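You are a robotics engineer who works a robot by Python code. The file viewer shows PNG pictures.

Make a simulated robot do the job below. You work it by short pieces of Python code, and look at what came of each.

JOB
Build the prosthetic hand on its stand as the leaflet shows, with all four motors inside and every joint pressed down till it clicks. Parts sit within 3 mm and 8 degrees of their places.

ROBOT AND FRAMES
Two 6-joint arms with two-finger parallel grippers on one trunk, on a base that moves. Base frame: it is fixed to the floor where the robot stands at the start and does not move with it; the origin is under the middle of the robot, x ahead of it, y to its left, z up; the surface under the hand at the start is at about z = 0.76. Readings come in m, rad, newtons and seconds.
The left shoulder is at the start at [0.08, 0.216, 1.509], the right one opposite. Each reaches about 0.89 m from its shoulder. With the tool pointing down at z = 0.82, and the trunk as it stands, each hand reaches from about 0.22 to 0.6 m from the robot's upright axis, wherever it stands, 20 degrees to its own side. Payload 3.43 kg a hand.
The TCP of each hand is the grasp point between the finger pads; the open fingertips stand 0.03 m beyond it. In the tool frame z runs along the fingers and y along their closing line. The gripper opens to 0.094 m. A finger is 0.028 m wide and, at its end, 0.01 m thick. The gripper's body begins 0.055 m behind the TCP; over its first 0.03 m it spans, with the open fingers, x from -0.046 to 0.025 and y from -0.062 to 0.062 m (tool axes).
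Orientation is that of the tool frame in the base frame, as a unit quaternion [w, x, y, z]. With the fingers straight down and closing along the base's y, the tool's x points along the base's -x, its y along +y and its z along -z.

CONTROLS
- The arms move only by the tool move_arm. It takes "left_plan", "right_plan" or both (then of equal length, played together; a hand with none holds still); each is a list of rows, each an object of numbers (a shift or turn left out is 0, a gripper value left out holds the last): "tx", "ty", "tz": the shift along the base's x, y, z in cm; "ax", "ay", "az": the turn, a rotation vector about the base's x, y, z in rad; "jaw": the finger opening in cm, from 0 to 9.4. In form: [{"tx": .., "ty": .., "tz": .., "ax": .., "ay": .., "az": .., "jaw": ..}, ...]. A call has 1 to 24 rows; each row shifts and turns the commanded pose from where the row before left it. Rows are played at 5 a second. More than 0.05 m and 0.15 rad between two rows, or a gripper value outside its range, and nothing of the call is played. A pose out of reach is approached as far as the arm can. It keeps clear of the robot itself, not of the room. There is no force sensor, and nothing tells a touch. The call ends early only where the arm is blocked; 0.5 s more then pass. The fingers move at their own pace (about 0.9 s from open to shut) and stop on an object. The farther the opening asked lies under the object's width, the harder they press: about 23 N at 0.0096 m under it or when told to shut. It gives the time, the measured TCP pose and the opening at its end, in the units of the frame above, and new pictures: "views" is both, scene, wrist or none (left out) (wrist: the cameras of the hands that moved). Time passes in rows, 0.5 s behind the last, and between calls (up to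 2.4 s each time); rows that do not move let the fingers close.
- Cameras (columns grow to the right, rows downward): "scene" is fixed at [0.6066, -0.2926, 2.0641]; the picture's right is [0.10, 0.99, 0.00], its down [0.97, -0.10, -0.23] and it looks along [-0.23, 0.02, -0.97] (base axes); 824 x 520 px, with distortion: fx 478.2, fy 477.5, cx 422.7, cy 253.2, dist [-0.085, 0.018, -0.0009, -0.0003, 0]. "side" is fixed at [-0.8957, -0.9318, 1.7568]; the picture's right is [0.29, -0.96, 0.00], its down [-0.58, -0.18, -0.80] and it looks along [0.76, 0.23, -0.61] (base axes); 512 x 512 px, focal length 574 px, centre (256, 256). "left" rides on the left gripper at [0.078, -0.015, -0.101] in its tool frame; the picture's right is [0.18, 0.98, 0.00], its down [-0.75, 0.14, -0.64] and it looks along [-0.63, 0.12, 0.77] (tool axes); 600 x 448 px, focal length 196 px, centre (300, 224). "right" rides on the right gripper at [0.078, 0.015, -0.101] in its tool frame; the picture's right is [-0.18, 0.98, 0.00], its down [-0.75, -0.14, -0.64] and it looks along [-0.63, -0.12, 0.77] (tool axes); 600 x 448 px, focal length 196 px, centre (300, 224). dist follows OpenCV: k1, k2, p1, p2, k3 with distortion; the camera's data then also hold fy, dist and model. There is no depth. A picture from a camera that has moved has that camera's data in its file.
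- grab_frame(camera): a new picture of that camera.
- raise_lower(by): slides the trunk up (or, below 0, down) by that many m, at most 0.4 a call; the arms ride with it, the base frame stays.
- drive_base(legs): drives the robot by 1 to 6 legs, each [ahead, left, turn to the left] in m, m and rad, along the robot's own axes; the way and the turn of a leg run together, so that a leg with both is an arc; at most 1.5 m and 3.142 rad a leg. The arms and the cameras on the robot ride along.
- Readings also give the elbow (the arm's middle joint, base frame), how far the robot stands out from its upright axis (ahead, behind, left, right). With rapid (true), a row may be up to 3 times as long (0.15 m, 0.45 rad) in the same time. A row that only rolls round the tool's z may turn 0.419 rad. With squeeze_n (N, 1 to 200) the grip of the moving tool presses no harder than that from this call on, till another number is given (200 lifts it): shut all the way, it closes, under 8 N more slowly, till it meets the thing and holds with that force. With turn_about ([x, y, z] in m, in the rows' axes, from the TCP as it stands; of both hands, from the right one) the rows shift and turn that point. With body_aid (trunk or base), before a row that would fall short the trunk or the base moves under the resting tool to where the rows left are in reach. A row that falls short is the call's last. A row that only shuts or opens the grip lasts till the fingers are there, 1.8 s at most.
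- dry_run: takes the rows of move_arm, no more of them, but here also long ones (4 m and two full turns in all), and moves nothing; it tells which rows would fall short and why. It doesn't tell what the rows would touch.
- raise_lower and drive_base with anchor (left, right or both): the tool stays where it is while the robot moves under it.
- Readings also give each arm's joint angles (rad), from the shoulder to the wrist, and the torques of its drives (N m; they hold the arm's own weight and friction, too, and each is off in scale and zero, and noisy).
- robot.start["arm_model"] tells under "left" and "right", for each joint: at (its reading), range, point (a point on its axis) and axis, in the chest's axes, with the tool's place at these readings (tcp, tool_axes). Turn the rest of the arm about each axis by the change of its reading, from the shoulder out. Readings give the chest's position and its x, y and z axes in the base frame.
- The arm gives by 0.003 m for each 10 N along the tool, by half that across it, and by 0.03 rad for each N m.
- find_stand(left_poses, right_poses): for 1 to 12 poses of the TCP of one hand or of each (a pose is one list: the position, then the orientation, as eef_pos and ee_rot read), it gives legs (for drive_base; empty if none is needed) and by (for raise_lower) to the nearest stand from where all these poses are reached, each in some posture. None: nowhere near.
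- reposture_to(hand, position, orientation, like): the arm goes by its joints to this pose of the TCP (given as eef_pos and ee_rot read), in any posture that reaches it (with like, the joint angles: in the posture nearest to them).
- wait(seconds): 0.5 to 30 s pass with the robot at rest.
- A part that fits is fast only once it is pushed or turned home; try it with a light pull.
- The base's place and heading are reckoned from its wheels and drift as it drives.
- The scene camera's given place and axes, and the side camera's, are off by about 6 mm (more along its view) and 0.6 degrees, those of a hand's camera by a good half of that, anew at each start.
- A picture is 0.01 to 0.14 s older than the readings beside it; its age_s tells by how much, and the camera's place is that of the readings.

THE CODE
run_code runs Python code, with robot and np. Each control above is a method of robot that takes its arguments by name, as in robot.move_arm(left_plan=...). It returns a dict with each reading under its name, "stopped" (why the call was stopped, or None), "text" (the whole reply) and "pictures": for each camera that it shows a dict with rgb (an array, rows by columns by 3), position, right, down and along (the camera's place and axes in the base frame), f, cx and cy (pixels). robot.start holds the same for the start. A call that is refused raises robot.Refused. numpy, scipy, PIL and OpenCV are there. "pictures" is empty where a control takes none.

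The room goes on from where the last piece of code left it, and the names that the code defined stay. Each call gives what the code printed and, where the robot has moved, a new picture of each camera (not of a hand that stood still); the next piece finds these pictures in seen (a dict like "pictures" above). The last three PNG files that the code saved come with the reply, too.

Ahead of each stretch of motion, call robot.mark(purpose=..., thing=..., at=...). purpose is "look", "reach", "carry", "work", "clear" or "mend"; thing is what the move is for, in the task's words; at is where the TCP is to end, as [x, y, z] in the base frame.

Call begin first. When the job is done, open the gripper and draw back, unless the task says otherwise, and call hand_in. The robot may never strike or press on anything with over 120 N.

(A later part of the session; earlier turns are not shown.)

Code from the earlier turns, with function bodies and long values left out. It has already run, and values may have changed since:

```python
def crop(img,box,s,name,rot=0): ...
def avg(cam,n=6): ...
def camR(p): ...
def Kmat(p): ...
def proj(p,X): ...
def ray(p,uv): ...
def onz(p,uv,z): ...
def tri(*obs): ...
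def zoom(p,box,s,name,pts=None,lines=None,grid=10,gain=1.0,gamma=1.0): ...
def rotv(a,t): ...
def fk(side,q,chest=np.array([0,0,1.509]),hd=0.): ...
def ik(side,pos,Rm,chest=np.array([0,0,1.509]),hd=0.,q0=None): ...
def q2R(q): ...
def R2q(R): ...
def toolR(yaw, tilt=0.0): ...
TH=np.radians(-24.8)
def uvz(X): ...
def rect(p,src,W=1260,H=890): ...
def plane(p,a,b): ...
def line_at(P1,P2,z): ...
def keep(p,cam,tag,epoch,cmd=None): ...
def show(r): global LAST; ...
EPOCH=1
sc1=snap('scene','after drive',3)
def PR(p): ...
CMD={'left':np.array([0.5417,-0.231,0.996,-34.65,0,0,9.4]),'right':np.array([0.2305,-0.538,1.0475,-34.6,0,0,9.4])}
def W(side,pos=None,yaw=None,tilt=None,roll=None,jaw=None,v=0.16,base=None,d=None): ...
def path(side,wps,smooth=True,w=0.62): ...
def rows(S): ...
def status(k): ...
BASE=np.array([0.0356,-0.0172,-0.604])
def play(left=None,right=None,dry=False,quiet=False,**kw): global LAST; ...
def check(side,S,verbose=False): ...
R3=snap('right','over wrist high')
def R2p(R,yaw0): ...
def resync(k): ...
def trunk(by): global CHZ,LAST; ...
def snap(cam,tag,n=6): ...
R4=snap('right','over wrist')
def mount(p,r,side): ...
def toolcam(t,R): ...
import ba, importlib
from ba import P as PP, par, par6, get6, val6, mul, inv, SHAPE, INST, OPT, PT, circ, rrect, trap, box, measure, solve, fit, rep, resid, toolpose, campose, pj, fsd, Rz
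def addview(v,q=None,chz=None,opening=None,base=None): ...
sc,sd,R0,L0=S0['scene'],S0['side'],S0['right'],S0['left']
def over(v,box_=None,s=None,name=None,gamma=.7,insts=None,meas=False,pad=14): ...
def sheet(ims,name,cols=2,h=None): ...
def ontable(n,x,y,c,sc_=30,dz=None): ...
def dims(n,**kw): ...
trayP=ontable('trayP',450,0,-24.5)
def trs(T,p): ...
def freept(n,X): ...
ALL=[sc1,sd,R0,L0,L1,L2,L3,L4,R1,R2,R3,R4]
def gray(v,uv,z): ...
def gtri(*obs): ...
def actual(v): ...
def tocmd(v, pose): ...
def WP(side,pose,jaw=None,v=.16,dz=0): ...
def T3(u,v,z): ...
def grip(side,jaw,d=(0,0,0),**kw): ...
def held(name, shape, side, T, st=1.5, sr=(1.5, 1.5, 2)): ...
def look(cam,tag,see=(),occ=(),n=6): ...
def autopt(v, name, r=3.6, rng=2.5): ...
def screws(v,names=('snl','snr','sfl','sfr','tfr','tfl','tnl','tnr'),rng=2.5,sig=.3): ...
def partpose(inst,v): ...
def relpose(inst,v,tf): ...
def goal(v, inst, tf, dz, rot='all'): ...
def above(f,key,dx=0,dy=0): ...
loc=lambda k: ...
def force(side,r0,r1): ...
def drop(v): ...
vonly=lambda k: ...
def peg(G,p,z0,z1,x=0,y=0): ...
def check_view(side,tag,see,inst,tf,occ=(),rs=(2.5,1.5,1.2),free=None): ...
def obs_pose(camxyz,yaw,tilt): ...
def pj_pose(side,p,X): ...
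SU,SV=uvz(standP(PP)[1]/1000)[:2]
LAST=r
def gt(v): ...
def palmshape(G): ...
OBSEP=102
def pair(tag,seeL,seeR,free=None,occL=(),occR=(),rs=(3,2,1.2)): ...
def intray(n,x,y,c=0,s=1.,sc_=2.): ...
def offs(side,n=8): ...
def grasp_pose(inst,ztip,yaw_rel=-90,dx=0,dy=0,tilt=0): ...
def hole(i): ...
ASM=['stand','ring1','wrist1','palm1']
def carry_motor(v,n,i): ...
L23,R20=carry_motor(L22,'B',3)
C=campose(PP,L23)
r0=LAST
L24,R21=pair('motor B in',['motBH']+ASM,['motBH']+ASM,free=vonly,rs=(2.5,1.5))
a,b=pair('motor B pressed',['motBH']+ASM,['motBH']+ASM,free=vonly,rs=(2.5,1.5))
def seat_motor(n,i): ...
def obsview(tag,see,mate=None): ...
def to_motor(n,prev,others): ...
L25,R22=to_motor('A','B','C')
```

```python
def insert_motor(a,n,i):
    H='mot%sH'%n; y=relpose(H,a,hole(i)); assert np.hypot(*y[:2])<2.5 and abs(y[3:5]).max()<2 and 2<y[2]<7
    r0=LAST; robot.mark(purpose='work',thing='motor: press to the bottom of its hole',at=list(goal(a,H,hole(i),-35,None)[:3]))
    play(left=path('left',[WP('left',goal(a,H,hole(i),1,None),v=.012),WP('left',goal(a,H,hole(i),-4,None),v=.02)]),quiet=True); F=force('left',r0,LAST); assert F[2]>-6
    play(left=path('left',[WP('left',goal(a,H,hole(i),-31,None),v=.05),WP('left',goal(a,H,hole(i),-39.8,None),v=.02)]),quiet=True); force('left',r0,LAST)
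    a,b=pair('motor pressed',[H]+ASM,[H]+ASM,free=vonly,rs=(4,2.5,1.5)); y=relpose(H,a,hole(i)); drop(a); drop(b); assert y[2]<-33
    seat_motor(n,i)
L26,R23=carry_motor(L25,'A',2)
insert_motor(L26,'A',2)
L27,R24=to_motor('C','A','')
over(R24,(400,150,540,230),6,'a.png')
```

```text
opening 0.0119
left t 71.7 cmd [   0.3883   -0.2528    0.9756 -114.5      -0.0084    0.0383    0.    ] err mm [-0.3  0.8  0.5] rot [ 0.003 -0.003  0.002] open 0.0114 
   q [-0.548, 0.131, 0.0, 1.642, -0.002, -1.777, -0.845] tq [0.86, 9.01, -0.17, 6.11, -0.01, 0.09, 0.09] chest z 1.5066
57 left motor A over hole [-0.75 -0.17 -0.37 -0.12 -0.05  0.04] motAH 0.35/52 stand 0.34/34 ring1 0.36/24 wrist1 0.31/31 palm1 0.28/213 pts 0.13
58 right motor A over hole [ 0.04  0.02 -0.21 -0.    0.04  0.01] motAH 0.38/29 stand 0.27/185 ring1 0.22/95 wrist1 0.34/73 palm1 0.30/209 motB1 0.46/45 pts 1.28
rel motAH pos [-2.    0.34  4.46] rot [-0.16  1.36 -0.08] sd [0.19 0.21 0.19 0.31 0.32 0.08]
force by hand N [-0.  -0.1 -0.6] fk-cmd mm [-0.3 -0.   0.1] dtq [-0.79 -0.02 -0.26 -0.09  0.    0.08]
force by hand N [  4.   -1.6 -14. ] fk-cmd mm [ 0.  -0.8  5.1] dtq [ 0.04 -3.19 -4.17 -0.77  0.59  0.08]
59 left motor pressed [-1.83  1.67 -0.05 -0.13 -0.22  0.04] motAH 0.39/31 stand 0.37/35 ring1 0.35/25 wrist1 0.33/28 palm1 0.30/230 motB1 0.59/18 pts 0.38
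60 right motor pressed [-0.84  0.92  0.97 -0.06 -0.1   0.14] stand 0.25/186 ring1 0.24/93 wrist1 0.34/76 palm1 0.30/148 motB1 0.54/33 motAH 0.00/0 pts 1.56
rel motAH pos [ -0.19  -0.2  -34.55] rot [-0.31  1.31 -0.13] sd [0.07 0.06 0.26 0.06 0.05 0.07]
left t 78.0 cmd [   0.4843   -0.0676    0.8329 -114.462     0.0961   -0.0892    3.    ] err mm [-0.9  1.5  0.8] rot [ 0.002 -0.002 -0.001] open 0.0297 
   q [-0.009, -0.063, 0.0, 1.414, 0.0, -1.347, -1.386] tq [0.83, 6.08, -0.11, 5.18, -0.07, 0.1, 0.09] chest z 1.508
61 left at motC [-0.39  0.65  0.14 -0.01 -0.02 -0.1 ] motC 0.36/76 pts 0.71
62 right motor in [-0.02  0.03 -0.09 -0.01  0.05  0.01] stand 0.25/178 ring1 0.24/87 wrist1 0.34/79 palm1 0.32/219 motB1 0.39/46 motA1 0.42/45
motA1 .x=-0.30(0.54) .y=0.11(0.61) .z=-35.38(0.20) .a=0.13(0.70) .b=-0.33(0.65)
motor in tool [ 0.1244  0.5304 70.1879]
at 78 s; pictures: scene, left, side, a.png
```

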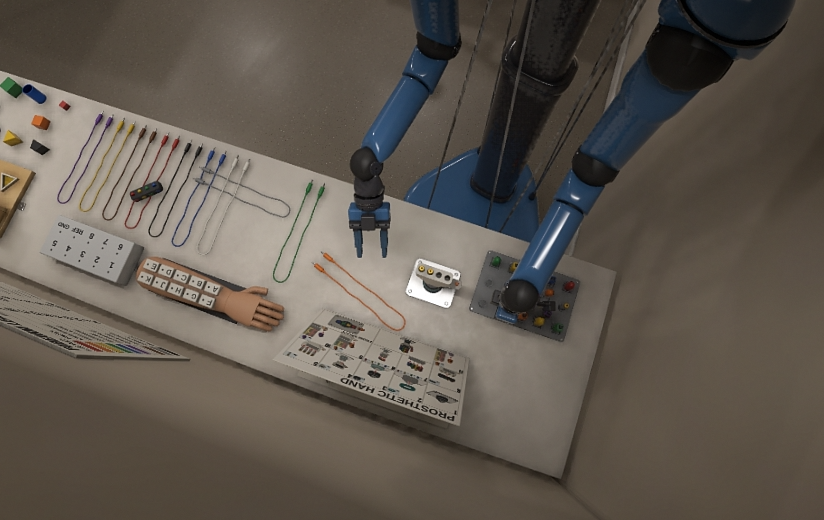

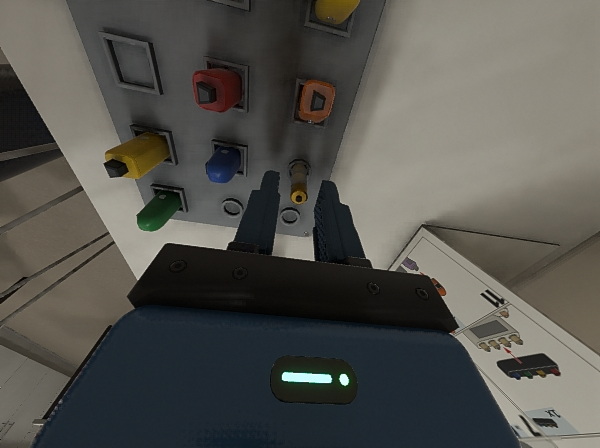

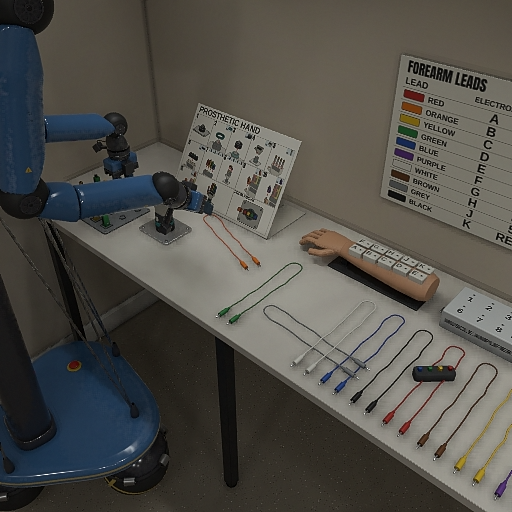

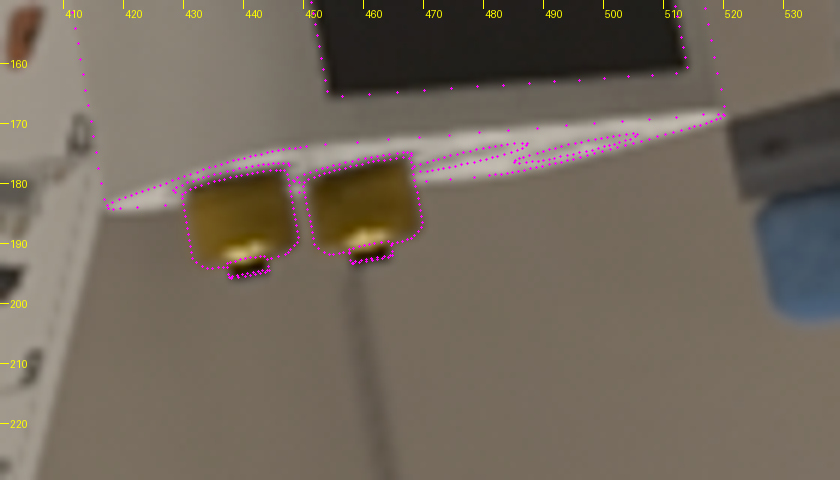

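```python
L28,R25=carry_motor(L27,'C',1)
insert_motor(L28,'C',1)
L29,R26=to_motor('D','C','')
sheet([over(R26,(400,150,540,210),5),over(L29,(200,130,400,260),4)],'a.png')
```

```text
opening 0.0117
left t 81.7 cmd [   0.3984   -0.2327    0.9758 -114.5       0.0961   -0.0892    0.    ] err mm [-0.2  0.5  0.3] rot [ 0. -0.  0.] open 0.0117 
   q [-0.504, 0.093, 0.0, 1.689, 0.0, -1.778, -0.89] tq [0.96, 9.02, -0.04, 5.92, -0.08, 0.04, 0.1] chest z 1.508
63 left motor C over hole [-0.93  0.84  0.01 -0.01 -0.    0.04] motCH 0.26/48 stand 0.35/43 ring1 0.32/29 wrist1 0.27/25 palm1 0.25/176 motB1 0.60/8 pts 0.31
64 right motor C over hole [ 0.02  0.   -0.23 -0.    0.03  0.02] motCH 0.24/32 stand 0.26/179 ring1 0.23/90 wrist1 0.34/73 palm1 0.27/196 motB1 0.42/45 motA1 0.49/43 pts 1.23
rel motCH pos [ 0.4  -1.    4.09] rot [-0.38 -0.1   0.1 ] sd [0.19 0.22 0.19 0.31 0.31 0.08]
force by hand N [ 1.   1.2 -1.5] fk-cmd mm [-0.9 -0.1  0.2] dtq [ 0.06 -1.15 -0.45 -0.34 -0.1   0.03]
force by hand N [  1.5   0.1 -13.5] fk-cmd mm [-0.2 -0.6  4.3] dtq [-0.42 -4.68 -4.31 -0.4   0.09  0.09]
65 left motor pressed [-1.54  0.27 -0.57  0.06 -0.18 -0.  ] motCH 0.34/32 stand 0.37/48 ring1 0.24/35 wrist1 0.35/37 palm1 0.28/181 motB1 0.43/10 motA1 0.40/19 pts 0.24
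66 right motor pressed [-0.23  0.11  0.83 -0.03 -0.07  0.05] motCH 0.24/8 stand 0.26/185 ring1 0.25/95 wrist1 0.29/72 palm1 0.23/147 motB1 0.41/46 motA1 0.43/36 pts 1.48
rel motCH pos [  0.26  -0.24 -35.93] rot [-0.28 -0.28  0.  ] sd [0.05 0.07 0.18 0.06 0.05 0.07]
left t 88.5 cmd [   0.495     0.1012    0.8326 -114.3905    0.0817   -0.0892    3.    ] err mm [ 0.   0.9 -0.2] rot [ 0.003 -0.001 -0.002] open 0.0298 
   q [0.553, -0.187, 0.0, 1.534, 0.0, -1.346, -1.948] tq [0.59, 4.22, -0.11, 5.1, -0.09, 0.14, 0.13] chest z 1.5072
67 left at motD [0.6  0.36 0.03 0.05 0.01 0.01] motD 0.27/76 pts 0.61
68 right motor in [ 0.21  0.11 -0.19 -0.02  0.06  0.  ] stand 0.25/183 ring1 0.25/91 wrist1 0.34/79 palm1 0.29/207 motB1 0.39/46 motA1 0.46/39 motC1 0.40/39
motC1 .x=0.06(0.53) .y=-0.21(0.63) .z=-35.54(0.20) .a=0.29(0.71) .b=-0.14(0.65)
motor in tool [-0.3054 -0.8532 69.8921]
at 88 s; pictures: scene, left, side, a.png
```

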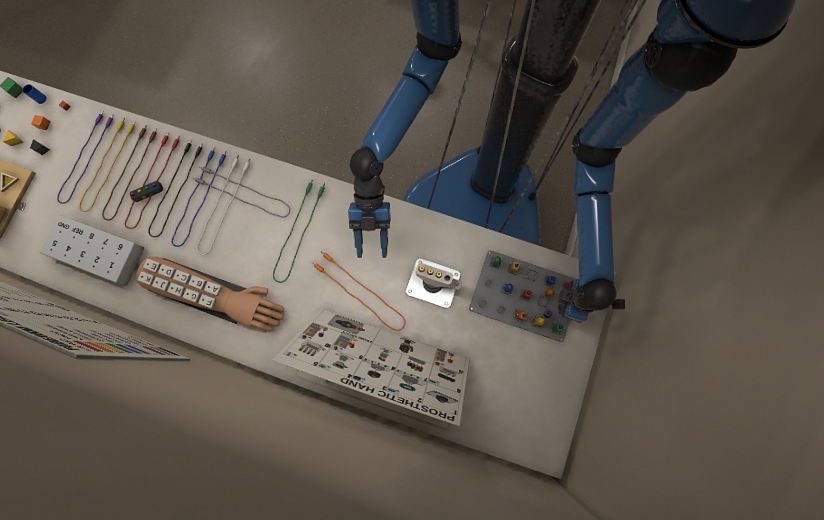

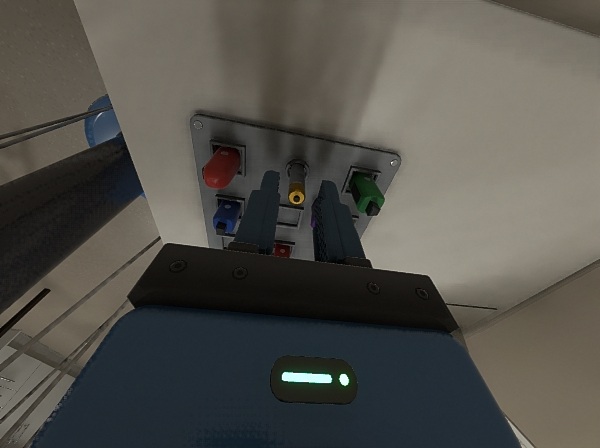

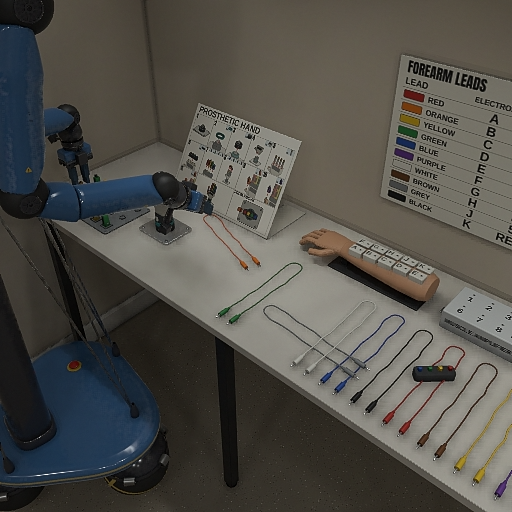

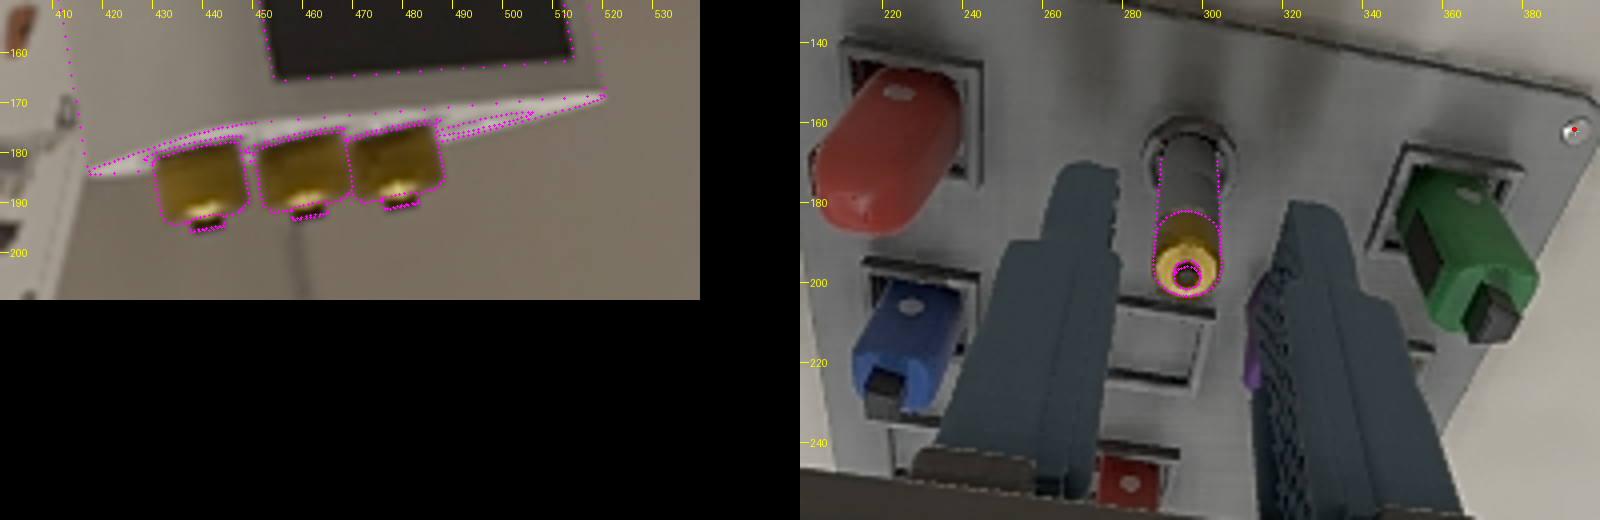

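```python
L30,R27=carry_motor(L29,'D',0)
insert_motor(L30,'D',0)
sd2=snap('side','now',3); addview(sd2)
Tb=(Rz(np.degrees(BASE[2])),np.array([BASE[0],BASE[1],0])*1000)
for z in (180,220,260,300): print(z,gray(sc1,(520,217),z).round(),trs(inv(Tb),gray(sd2,(74,366),z)).round())
for z,pts in ((240,[(60,347),(100,345),(130,360),(150,390),(159,420),(152,448),(120,470),(70,483),(20,485)]),(60,[(167,450),(165,470),(150,487),(125,490)])):
    print(z,[tuple(trs(inv(Tb),gray(sd2,p,z))[:2].round()) for p in pts])
print('leg',uvz(gray(sd2,(231,485),0)),uvz(gray(sd2,(224,484),0)),uvz(gray(sd2,(238,482),0)))
```

```text
opening 0.0115
left t 92.3 cmd [   0.4065   -0.2116    0.9755 -114.5       0.0817   -0.0892    0.    ] err mm [-0.5  0.   1.5] rot [0.004 0.002 0.   ] open 0.0115 
   q [-0.461, 0.049, 0.0, 1.742, 0.0, -1.792, -0.934] tq [0.56, 7.78, -0.05, 6.16, 0.0, 0.12, 0.09] chest z 1.5072
69 left motor D over hole [-0.28  0.34  0.26 -0.08 -0.14  0.05] motDH 0.38/52 stand 0.29/42 ring1 0.21/27 wrist1 0.31/25 palm1 0.35/121 motB1 0.52/8 motA1 0.45/11 pts 0.35
70 right motor D over hole [ 0.03  0.01 -0.25  0.01  0.03  0.01] motDH 0.33/33 stand 0.26/182 ring1 0.25/92 wrist1 0.34/76 palm1 0.28/187 motB1 0.40/45 motA1 0.49/40 motC1 0.37/40 pts 1.27
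rel motDH pos [-2.86 -0.12  4.8 ] rot [-0.22  0.8  -0.05] sd [0.17 0.23 0.19 0.32 0.3  0.08]
Traceback (most recent call last):
  File "code54", line 3, in <module>
    insert_motor(L30,'D',0)
    ~~~~~~~~~~~~^^^^^^^^^^^
  File "code52", line 3, in insert_motor
    H='mot%sH'%n; y=relpose(H,a,hole(i)); assert np.hypot(*y[:2])<2.5 and abs(y[3:5]).max()<2 and 2<y[2]<7
                                                 ^^^^^^^^^^^^^^^^^^^^^^^^^^^^^^^^^^^^^^^^^^^^^^^^^^^^^^^^^
AssertionError
at 92 s; pictures: scene, left, side
```

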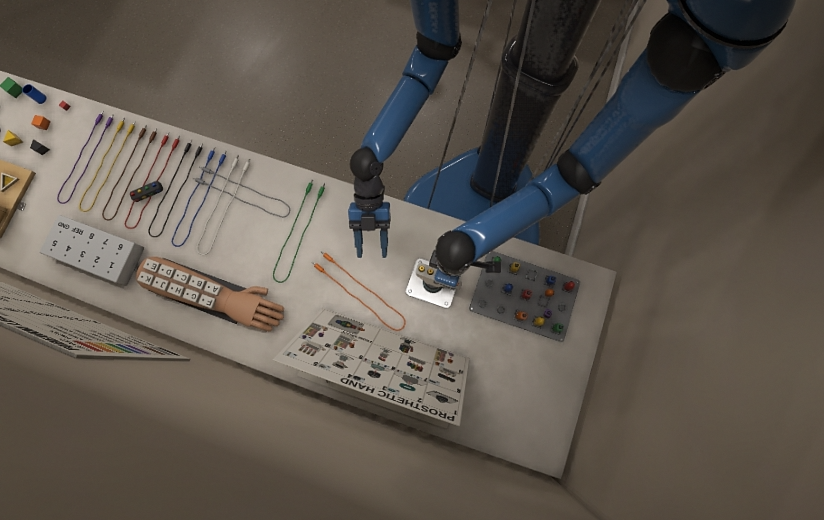

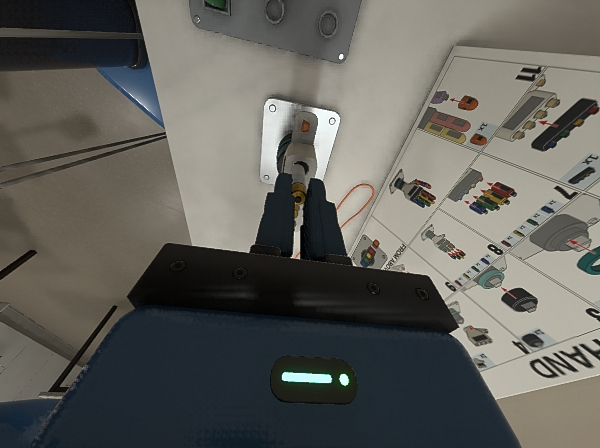

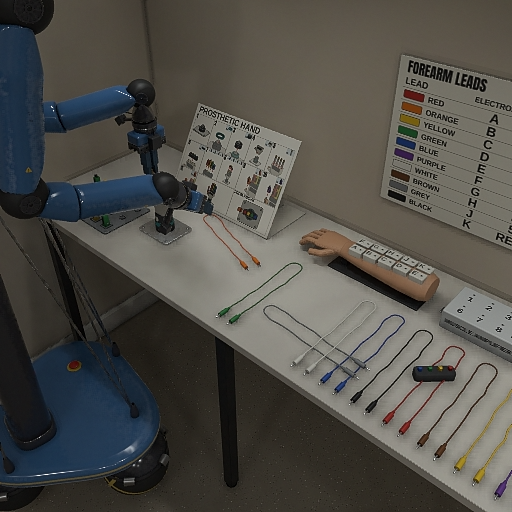

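```python
play(left=path('left',[WP('left',goal(L30,'motDH',hole(0),2.6,None),v=.012)]),quiet=True)
L31,R28=pair('motor D over hole',['motDH']+ASM,['motDH']+ASM); relpose('motDH',L31,hole(0))
sheet([over(L31,(275,130,325,215),7),over(R28,(440,160,540,245),7)],'a.png')
sd2=snap('side','now',3); addview(sd2)
Tb=(Rz(np.degrees(BASE[2])),np.array([BASE[0],BASE[1],0])*1000)
for z in (180,220,260,300): print(z,gray(sc1,(520,217),z).round(),trs(inv(Tb),gray(sd2,(74,366),z)).round())
for z,pts in ((240,[(60,347),(100,345),(130,360),(150,390),(159,420),(152,448),(120,470),(70,483),(20,485)]),(60,[(167,450),(165,470),(150,487),(125,490)])):
    print(z,np.array([trs(inv(Tb),gray(sd2,p,z))[:2].round() for p in pts]).tolist())
print('leg',uvz(gray(sd2,(231,485),0)),uvz(gray(sd2,(224,484),0)),uvz(gray(sd2,(238,482),0)))
```

```text
71 left motor D over hole [-0.36  0.1   0.25 -0.11 -0.13  0.07] motDH 0.34/52 stand 0.35/62 ring1 0.23/27 wrist1 0.30/24 palm1 0.37/119 motA1 0.54/5 pts 0.64
72 right motor D over hole [ 0.07 -0.13 -0.25  0.01  0.05 -0.  ] motDH 0.27/33 stand 0.26/181 ring1 0.23/92 wrist1 0.33/76 palm1 0.29/196 motB1 0.43/45 motA1 0.48/41 motC1 0.39/38 pts 1.23
rel motDH pos [ 0.57 -0.8   2.51] rot [-0.29  0.89 -0.04] sd [0.18 0.23 0.18 0.31 0.3  0.08]
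180 [ 56. 166. 180.] [102. 228. 180.]
220 [ 68. 157. 220.] [ 93. 190. 220.]
260 [ 79. 147. 260.] [ 84. 151. 260.]
300 [ 91. 137. 300.] [ 76. 113. 300.]
240 [[86.0, 286.0], [204.0, 207.0], [256.0, 76.0], [245.0, -84.0], [208.0, -207.0], [140.0, -283.0], [29.0, -290.0], [-103.0, -239.0], [-219.0, -157.0]]
60 [[221.0, -201.0], [178.0, -262.0], [109.0, -285.0], [41.0, -245.0]]
leg [ 301.8151 -459.5287    0.    ] [ 288.7456 -439.8748   -0.    ] [ 325.2103 -469.1879    0.    ]
at 93 s; pictures: scene, left, side, a.png
```

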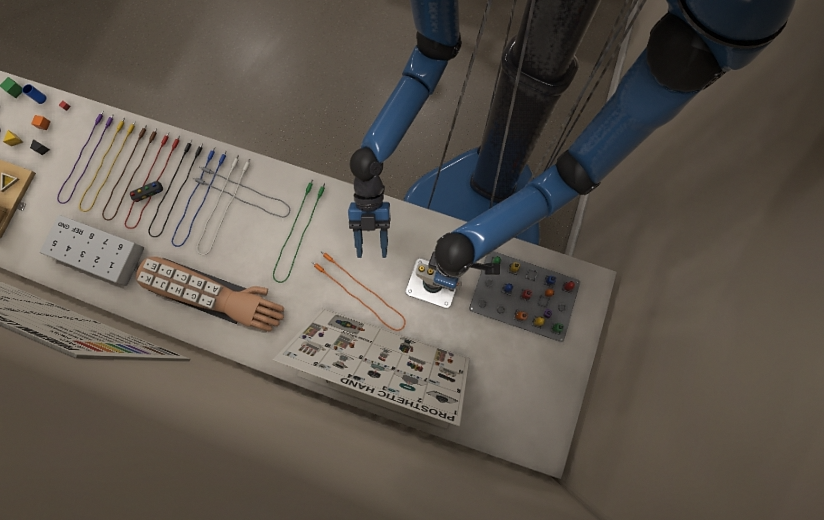

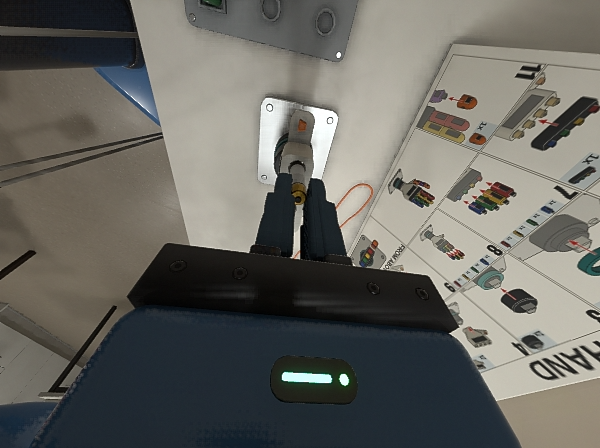

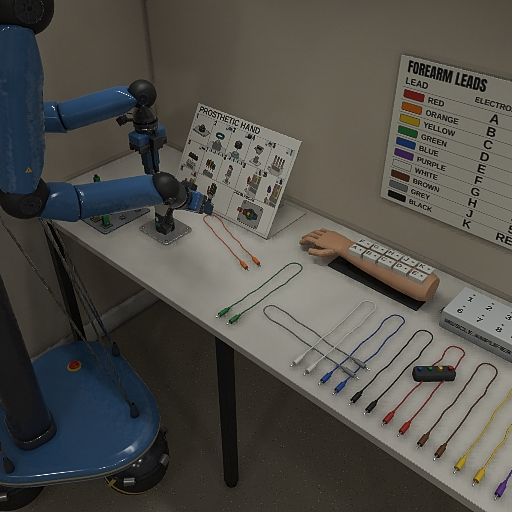

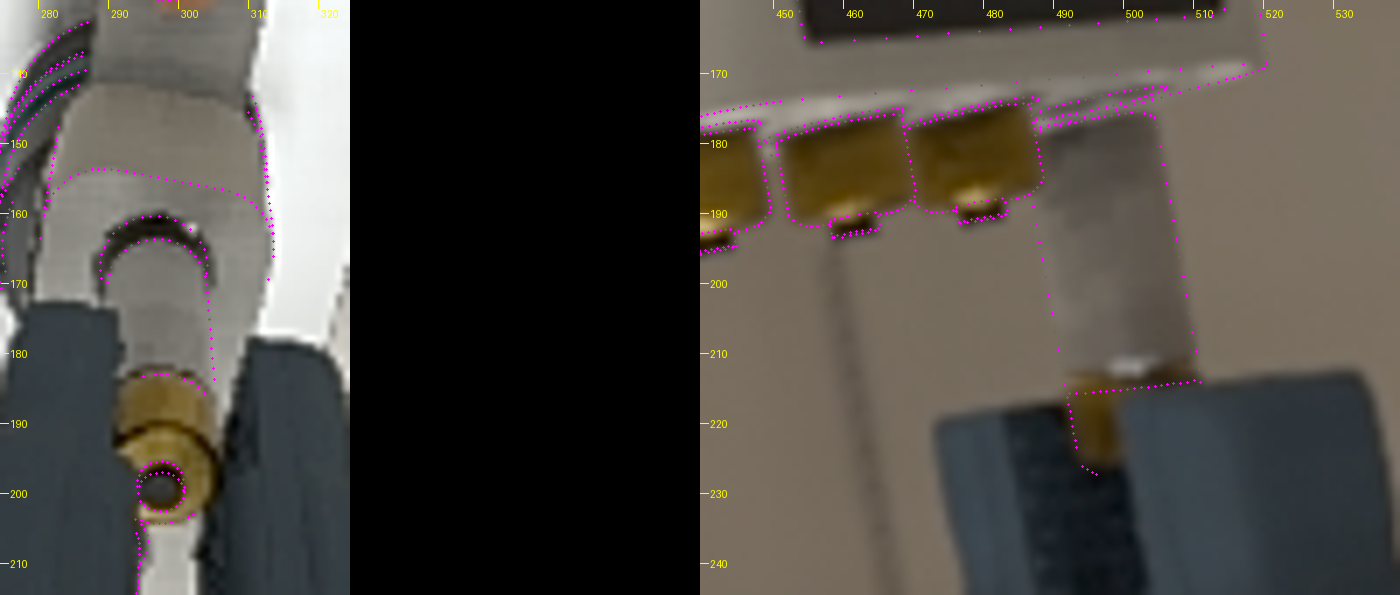

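```python
insert_motor(L31,'D',0)
def Tbase(u,v,h): return (Rz(np.degrees(TH)+h),T3(u,v,0))
Tnow=(Rz(np.degrees(BASE[2])),np.array([BASE[0],BASE[1],0])); TBar=Tbase(-.025,-.52,15); TC=Tbase(0.0,0.0,0)
def ride(p,Tfrom,Tto):
    D=mul(Tto,inv(Tfrom)); q=np.array(p,float).copy(); q[:3]=trs(D,q[:3]); q[3]+=np.degrees(np.arctan2(D[0][1,0],D[0][0,0])); return q
barC=(PT['barR'](PP,None)+PT['barB'](PP,None))/2000; d=PT['barR'](PP,None)-PT['barB'](PP,None); barYaw=np.degrees(np.arctan2(d[1],d[0])); print(barC,barYaw)
pR=ride([barC[0],barC[1],.885,barYaw,0,0],TBar,Tnow)
pL=ride(np.r_[trs(trayP(PP),[-60,52.7,0])[:2]/1000,.99,-114.4,0,0],TC,Tnow); print(uvz(pR[:3]),pR,uvz(pL[:3]),pL)
robot.mark(purpose='clear',thing='motor 4',at=list(pL[:3]))
grip('left',3.0,quiet=True)
play(left=path('left',[W('left',CMD['left'][:3]*[1,1,0]+[0,0,.975],v=.12)]),quiet=True)
R29=obsview('four motors',list(ASM)); L32=look('left','four motors',list(ASM)); screws(L32); R29['mate']=L32
fit([R29,L32],free=lambda k:k[0]=='v' or k.startswith('motD1'),rs=(3,2,1.2)); fit(ALL,rs=(1.2,)); rep('motA1','motB1','motC1','motD1','palm1')
robot.mark(purpose='reach',thing='knuckle bar',at=[barC[0],barC[1],0.797])
play(path('left',[WP('left',pL,3.6,.16)]),path('right',[WP('right',pR,5.2,.2)]))
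over(R29,(400,150,540,210),6,'a.png')
```

```text
rel motDH pos [ 0.57 -0.8   2.51] rot [-0.29  0.89 -0.04] sd [0.18 0.23 0.18 0.31 0.3  0.08]
force by hand N [0.2 0.2 0.3] fk-cmd mm [-1.  -0.7  0.3] dtq [-0.2   0.16  0.04 -0.1  -0.02  0.04]
force by hand N [  3.7  -2.8 -13.4] fk-cmd mm [ 0.3 -1.3  4.9] dtq [ 0.2  -2.48 -3.43 -0.43  0.86  0.04]
74 left motor pressed [-2.4   0.88 -0.28  0.   -0.08  0.08] motDH 0.31/29 stand 0.29/65 ring1 0.20/33 wrist1 0.28/24 palm1 0.34/83 motC1 0.58/18 motA1 0.52/8 pts 0.46
75 right motor pressed [-0.4   0.37  0.95 -0.04 -0.1   0.08] motDH 0.30/0 stand 0.25/182 ring1 0.25/90 wrist1 0.30/72 palm1 0.25/164 motB1 0.41/44 motA1 0.47/40 motC1 0.43/29 pts 1.53
rel motDH pos [  0.26  -0.52 -35.38] rot [-0.21  0.98  0.03] sd [0.07 0.15 0.33 0.07 0.06 0.07]
[ 0.0469 -1.0575  0.7869] -71.16782675369844
[ 0.3271 -0.5967  0.885 ] [  0.0467  -0.6789   0.885  -95.9745   0.       0.    ] [0.4223 0.1834 0.99  ] [   0.4603   -0.0106    0.99   -124.2067    0.        0.    ]
motA1 .x=-0.41(0.38) .y=0.24(0.41) .z=-35.30(0.16) .a=0.15(0.52) .b=-0.05(0.49)
motB1 .x=-0.32(0.37) .y=0.08(0.38) .z=-35.17(0.16) .a=0.10(0.49) .b=-0.02(0.47)
motC1 .x=0.04(0.41) .y=-0.33(0.44) .z=-35.33(0.17) .a=-0.03(0.54) .b=-0.06(0.52)
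motD1 .x=-0.08(0.43) .y=-0.09(0.46) .z=-35.33(0.21) .a=0.04(0.57) .b=-0.08(0.56)
palm1 .x=-0.04(0.13) .y=0.10(0.14) .z=1.31(0.30) .a=-0.08(0.10) .b=-0.35(0.11) .c=-0.07(0.28)
left t 101.5 cmd [   0.4603   -0.0106    0.99   -124.2067    0.        0.        3.6   ] err mm [-0.  -0.4 -0.7] rot [ 0.005  0.003 -0.002] open 0.0358 
   q [0.112, -0.232, 0.0, 2.07, -0.003, -1.843, -1.679] tq [0.49, 3.18, -0.14, 5.72, -0.13, 0.04, 0.14] chest z 1.5083
right t 101.5 cmd [  0.0467  -0.6789   0.885  -95.9745   0.       0.       5.2   ] err mm [ 0.  -1.5 -5.1] rot [0.007 0.004 0.002] open 0.0519 
   q [0.813, 0.286, 0.0, 1.134, -0.002, -1.424, 0.257] tq [-0.63, 12.78, 0.74, 6.71, 0.05, 0.03, -0.03] chest z 1.5083
at 102 s; pictures: scene, right, left, side, a.png
```

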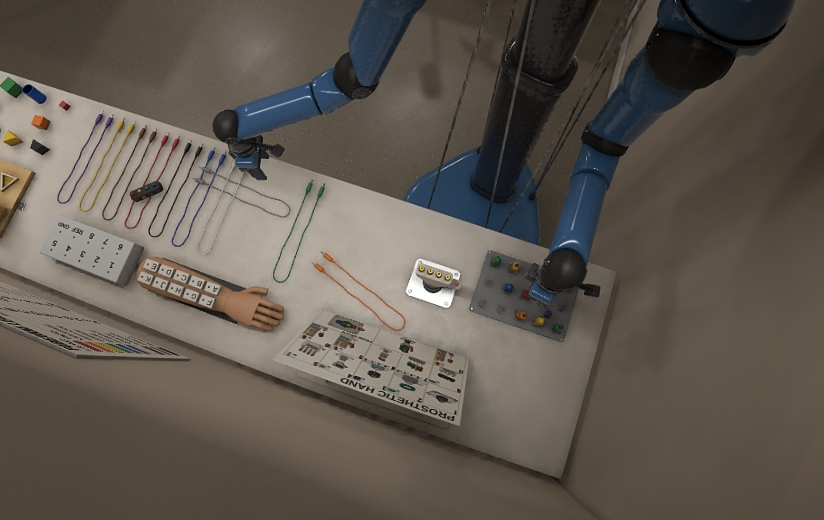

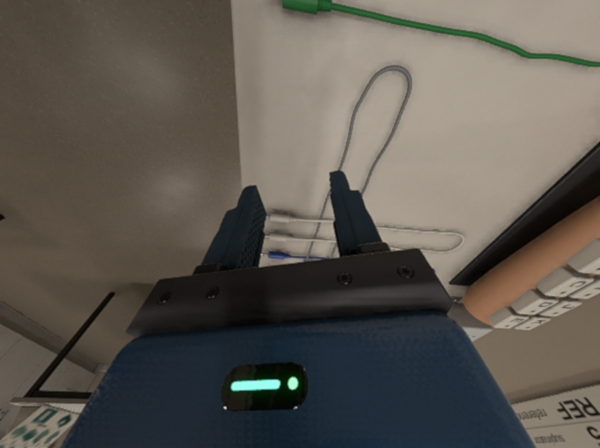

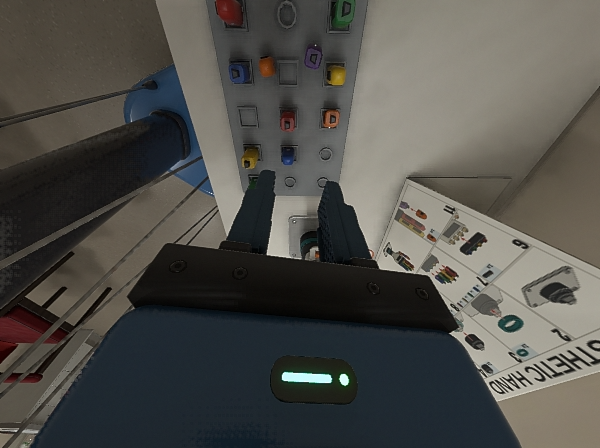

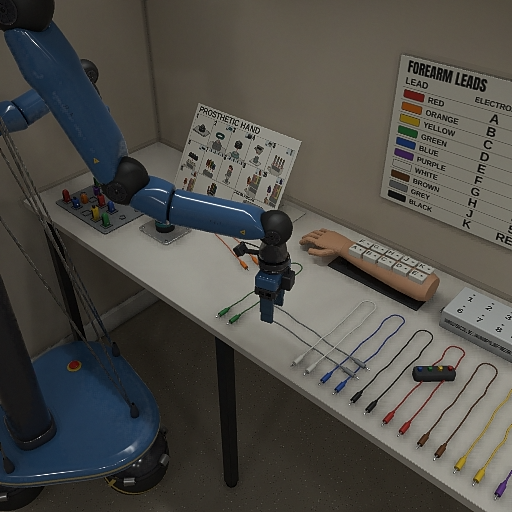

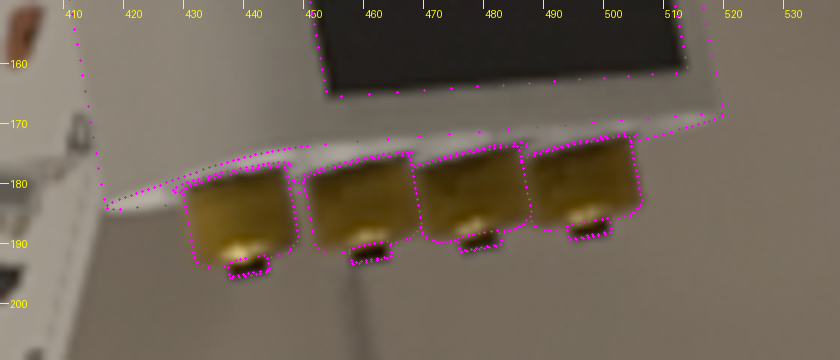

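```python
L33=look('left','tray overview',[]); screws(L33); fit([L33],free=vonly,rs=(1,))
CMD['right'][:3]+=[0,-.0007,-.0042]; CMD['right'][3:6]=R2p(q2R(LAST['right_ee_rot']),CMD['right'][3])
def drive_to(T):
    global LAST,BASE,EPOCH
    Tn=(Rz(np.degrees(BASE[2])),np.array([BASE[0],BASE[1],0])); D=mul(inv(Tn),T); th=np.arctan2(D[0][1,0],D[0][0,0])
    tw=Rz(-np.degrees(th)/2)@D[1]/np.sinc(th/2/np.pi); print('leg',tw[:2],th)
    r=robot.drive_base(legs=[[float(tw[0]),float(tw[1]),float(th)]]); show(r); EPOCH+=1
    b=np.array(r['robot x, y, heading']); b[:2]=(b[:2]+r['chest position'][:2])/2; b[2]=(b[2]+np.arctan2(r['chest axes'][0][1],r['chest axes'][0][0]))/2
    BASE=b; T2=(Rz(np.degrees(b[2])),np.array([b[0],b[1],0]))
    for k in CMD: CMD[k][:6]=ride(CMD[k][:6],Tn,T2); status(k)
    print([k for k in r if k not in robot.start])
drive_to(TBar)
par6('ep102b',0,0)
```

```text
leg [-0.0887 -0.5199] 0.4329577333045557
t 105.3 stopped None base [-0.2371, -0.4584, -0.155] chest [-0.2379, -0.4651, 1.5079]
left [0.1436, -0.2765, 0.9908] [-0.003, 0.759, 0.651, 0.001] open 0.0358 q [0.112, -0.232, 0.0, 2.072, -0.003, -1.843, -1.677]
right [0.057, -1.0575, 0.8807] [-0.003, 0.577, 0.817, 0.001] open 0.0519 q [0.813, 0.286, 0.0, 1.134, -0.002, -1.424, 0.257]
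left t 105.3 cmd [  0.1427  -0.2724   0.99   -98.6148   0.       0.       3.6   ] err mm [ 0.9 -4.1  0.8] rot [ 0.006  0.002 -0.003] open 0.0358 
   q [0.112, -0.232, 0.0, 2.072, -0.003, -1.843, -1.677] tq [0.53, 3.67, -0.1, 5.65, -0.16, 0.02, 0.13] chest z 1.5079
right t 105.3 cmd [  0.0586  -1.0544   0.8808 -70.2471  -0.3923   0.2635   5.2   ] err mm [-1.6 -3.1 -0.1] rot [ 0.    -0.003 -0.004] open 0.0519 
   q [0.813, 0.286, 0.0, 1.134, -0.002, -1.424, 0.257] tq [-0.65, 12.59, 0.92, 6.84, -0.01, 0.13, 0.0] chest z 1.5079
[]
at 105 s; pictures: scene, right, left, side
```

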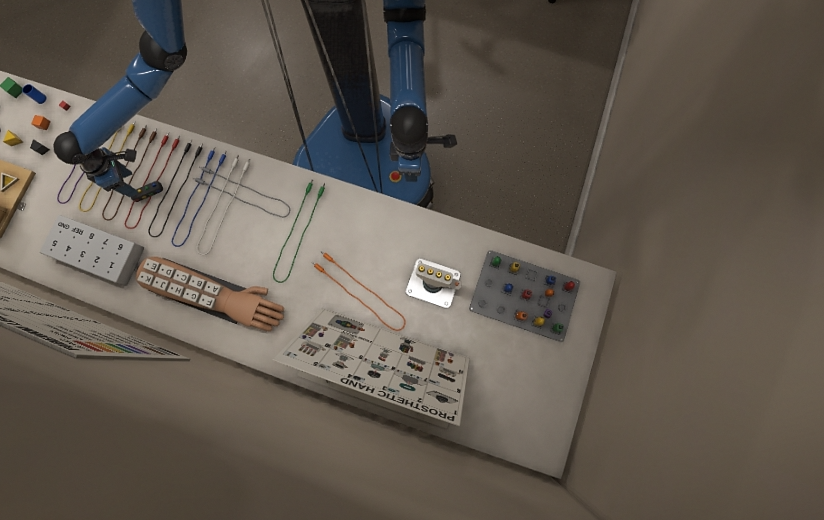

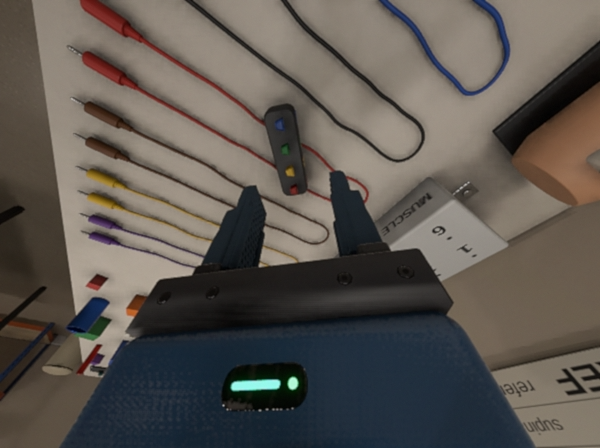

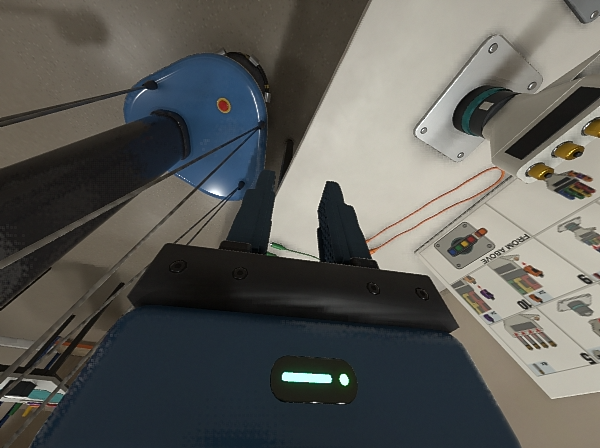

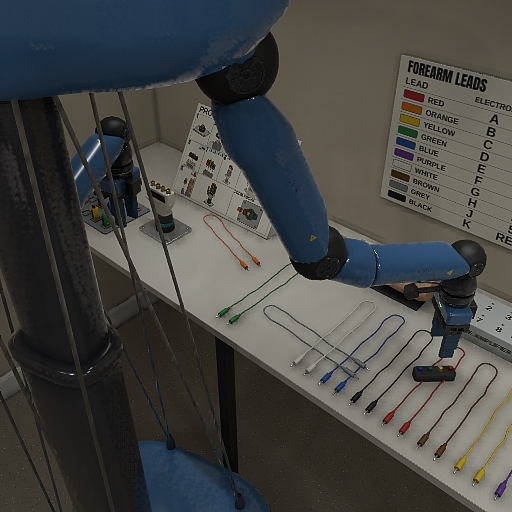

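```python
def rebase():
    global BASE
    b=np.r_[LAST['chest position'][:2],np.arctan2(LAST['chest axes'][0][1],LAST['chest axes'][0][0])]
    for k in CMD: CMD[k][:6]=ride(CMD[k][:6],(Rz(np.degrees(BASE[2])),np.r_[BASE[:2],0]),(Rz(np.degrees(b[2])),np.r_[b[:2],0])); status(k)
    BASE=b
rebase(); EPOCH=3; par6('ep3',(6,6,.5),(.03,.03,.7)); par6('ep103',(6,6,1.5),(.05,.05,.7))
def tie(a,b):
    def f(G):
        d=np.array([G['ep%d.%s'%(b,k)]-G['ep%d.%s'%(a,k)] for k in 'xyc']); return d/np.array([1.5,1.5,.1])
    return f
ba.EXTRA['t3']=tie(3,103)
dims('br',a=(15,1),b=(45.3,1.5),r=(8,1.5),h=(21,3),c=(1.5,.7),z0=(.5,.5)); dims('fp',d=(7.5,.7),w=(9.8,.7),n=(5.2,.7),c=(.1,.05),x=(0,.3),h=(6.5,1.5))
def barshape(G):
    a,b,r,h,c=[G['br.'+k] for k in 'abrhc']
    return [[rrect(a,b,r,G['br.z0']),rrect(a,b,r,h-c),rrect(a-c,b-c,r-c,h)]]+[peg(G,'fp.',h+.01,h+G['fp.h'],0,(1.5-i)*G['pm.p']) for i in range(4)]
SHAPE['bar']=barshape; OPT['bar']={0:dict(sil=(2,)),**{k:dict(sil=(1,)) for k in (1,2,3,4)}}
INST['bar0']=('bar',ontable('bar0',47,-1057,barYaw-90,5))
PT['barR']=lambda G,v:trs(INST['bar0'][1](G),[0,1.5*G['pm.p'],G['br.h']+G['fp.h']]); PT['barB']=lambda G,v:trs(INST['bar0'][1](G),[0,-1.5*G['pm.p'],G['br.h']+G['fp.h']])
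R30=look('right','over bar',[]); L34=look('left','from bar stand',list(ASM))
L34['pts']={}; fit([L34],free=lambda k:k.startswith('ep3'),rs=(6,4,2.5,1.5)); screws(L34); resid([L34]); rep('ep3')
sheet([zoom(R30,(250,95,325,205),7,None,gamma=.6),over(L34,(400,20,600,200),4)],'a.png')
```

```text
left t 105.3 cmd [  0.1428  -0.2766   0.99   -98.7487   0.       0.       3.6   ] err mm [0.8 0.1 0.8] rot [ 0.006  0.002 -0.   ] open 0.0358 
   q [0.112, -0.232, 0.0, 2.072, -0.003, -1.843, -1.677] tq [0.53, 3.67, -0.1, 5.65, -0.16, 0.02, 0.13] chest z 1.5079
right t 105.3 cmd [  0.0568  -1.0584   0.8808 -70.3811  -0.3923   0.2635   5.2   ] err mm [ 0.2  0.9 -0.1] rot [ 0.    -0.003 -0.001] open 0.0519 
   q [0.813, 0.286, 0.0, 1.134, -0.002, -1.424, 0.257] tq [-0.65, 12.59, 0.92, 6.84, -0.01, 0.13, 0.0] chest z 1.5079
Traceback (most recent call last):
  File "code58", line 13, in <module>
    dims('br',a=(15,1),b=(45.3,1.5),r=(8,1.5),h=(21,3),c=(1.5,.7),z0=(.5,.5)); dims('fp',d=(7.5,.7),w=(9.8,.7),n=(5.2,.7),c=(.1,.05),x=(0,.3),h=(6.5,1.5))
                                                                               ~~~~^^^^^^^^^^^^^^^^^^^^^^^^^^^^^^^^^^^^^^^^^^^^^^^^^^^^^^^^^^^^^^^^^^^^^^^
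TypeError: dims() got multiple values for argument 'n'
at 105 s; pictures: none, as the robot has not moved
```

```python
def dims(name_,/,**kw):
    for k,a in kw.items():
        a=a if isinstance(a,tuple) else (a,3); par(name_+'.'+k,a[0],a[1],True)
dims('fp',d=(7.5,.7),w=(9.8,.7),n=(5.2,.7),c=(.1,.05),x=(0,.3),h=(6.5,1.5))
def barshape(G):
    a,b,r,h,c=[G['br.'+k] for k in 'abrhc']
    return [[rrect(a,b,r,G['br.z0']),rrect(a,b,r,h-c),rrect(a-c,b-c,r-c,h)]]+[peg(G,'fp.',h+.01,h+G['fp.h'],0,(1.5-i)*G['pm.p']) for i in range(4)]
SHAPE['bar']=barshape; OPT['bar']={0:dict(sil=(2,)),**{k:dict(sil=(1,)) for k in (1,2,3,4)}}
INST['bar0']=('bar',ontable('bar0',47,-1057,barYaw-90,5))
PT['barR']=lambda G,v:trs(INST['bar0'][1](G),[0,1.5*G['pm.p'],G['br.h']+G['fp.h']]); PT['barB']=lambda G,v:trs(INST['bar0'][1](G),[0,-1.5*G['pm.p'],G['br.h']+G['fp.h']])
R30=look('right','over bar',[]); L34=look('left','from bar stand',list(ASM))
L34['pts']={}; fit([L34],free=lambda k:k.startswith('ep3'),rs=(6,4,2.5,1.5)); screws(L34); resid([L34]); rep('ep3')
sheet([zoom(R30,(250,95,325,205),7,None,gamma=.6),over(L34,(400,20,600,200),4)],'a.png')
```

```text
80 left from bar stand [0. 0. 0. 0. 0. 0.] stand 0.24/160 ring1 0.24/83 wrist1 0.28/84 palm1 0.53/152 motB1 0.49/55 motA1 0.47/60 motC1 0.50/21 pts 0.56
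ep3 .x=-1.33(0.49) .y=2.22(0.64) .z=-1.34(0.23) .a=0.01(0.02) .b=0.01(0.03) .c=0.05(0.08)
at 105 s; pictures: a.png
```

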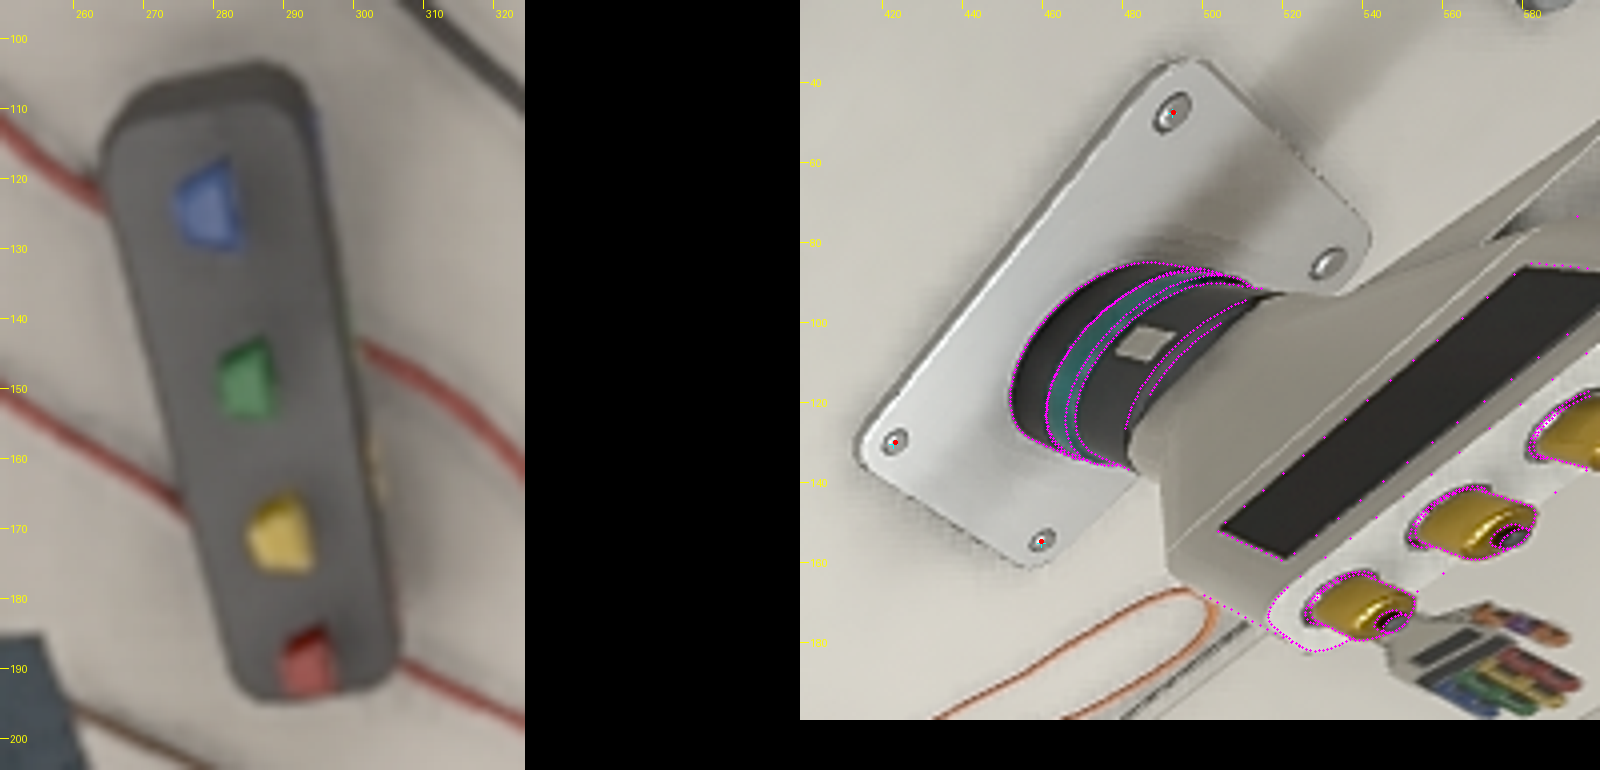

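```python
R30['pts']=dict(barB=(279.6,124.7,.6),barR=(293.3,190.3,.6))
solve(ALL,it=3)
R30['see']=['bar0']; sc1['see'].append('bar0'); sd['see'].append('bar0'); R4['see'].append('bar0'); R3['see'].append('bar0')
fit(ALL,rs=(2,1.5,1.2)); resid([R30]); rep('br','fp','bar0','ep3','ep103')
over(R30,(250,95,325,205),6,'a.png')
g=tocmd(R30,grasp_pose('bar0',7,90)); g[3]=(g[3]+180)%360-180; print(g,CMD['right']); assert abs(g[3]+71)<4
play(right=path('right',[WP('right',g,4.8,.1,dz=.035),WP('right',g,4.6,.05)]))
R31=look('right','at bar',['bar0']); fit([R31],free=vonly,rs=(3,2,1.2)); fit(ALL,rs=(1.2,)); rep('br','fp','bar0')
T=mul(inv(toolpose(PP,R31)),INST['bar0'][1](PP)); print('bar in tool',T[1],T[0]); over(R31,(230,100,350,250),5,'b.png')
```

```text
79 right over bar [-0.01 -0.07 -0.11  0.01 -0.03  0.01] bar0 0.33/205 pts 0.46
br .a=14.71(0.13) .b=45.27(0.22) .r=8.03(0.48) .h=21.42(0.54) .c=2.26(0.38) .z0=0.49(0.42)
fp .d=7.27(0.21) .w=9.90(0.36) .n=5.10(0.37) .c=0.08(0.05) .x=0.08(0.13) .h=8.12(0.35)
bar0 .x=47.30(0.86) .y=-1058.11(1.06) .c=-161.01(0.19)
ep3 .x=-0.85(1.09) .y=2.48(1.01) .z=-0.45(0.41) .a=0.00(0.03) .b=0.01(0.03) .c=0.01(0.12)
ep103 .x=-0.86(1.72) .y=1.94(1.16) .z=-0.71(1.04) .a=0.02(0.04) .b=-0.01(0.05) .c=0.01(0.11)
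[  0.0479  -1.0591   0.7964 -70.9747  -0.1716   0.1535] [  0.0568  -1.0584   0.8808 -70.3811  -0.3923   0.2635   5.2   ]
right t 107.2 cmd [  0.0479  -1.0591   0.7964 -70.9747  -0.1716   0.1535   4.6   ] err mm [-0.   2.7  1. ] rot [-0.004 -0.002  0.002] open 0.0471 
   q [0.833, 0.429, 0.0, 0.614, -0.002, -1.044, 0.244] tq [-1.01, 13.8, 0.93, 5.82, 0.01, -0.01, 0.08] chest z 1.5069
br .a=14.83(0.09) .b=45.51(0.16) .r=8.30(0.30) .h=21.14(0.51) .c=2.50(0.30) .z0=0.46(0.42)
fp .d=7.25(0.12) .w=9.99(0.26) .n=5.17(0.25) .c=0.07(0.04) .x=0.16(0.09) .h=8.12(0.27)
bar0 .x=47.29(0.86) .y=-1058.28(1.04) .c=-160.92(0.16)
bar in tool [-0.7151 -0.1735 38.3695] [[ 0.0018 -1.      0.0008]
 [-1.     -0.0018 -0.0015]
 [ 0.0015 -0.0008 -1.    ]]
at 107 s; pictures: scene, right, side, a.png, b.png
```

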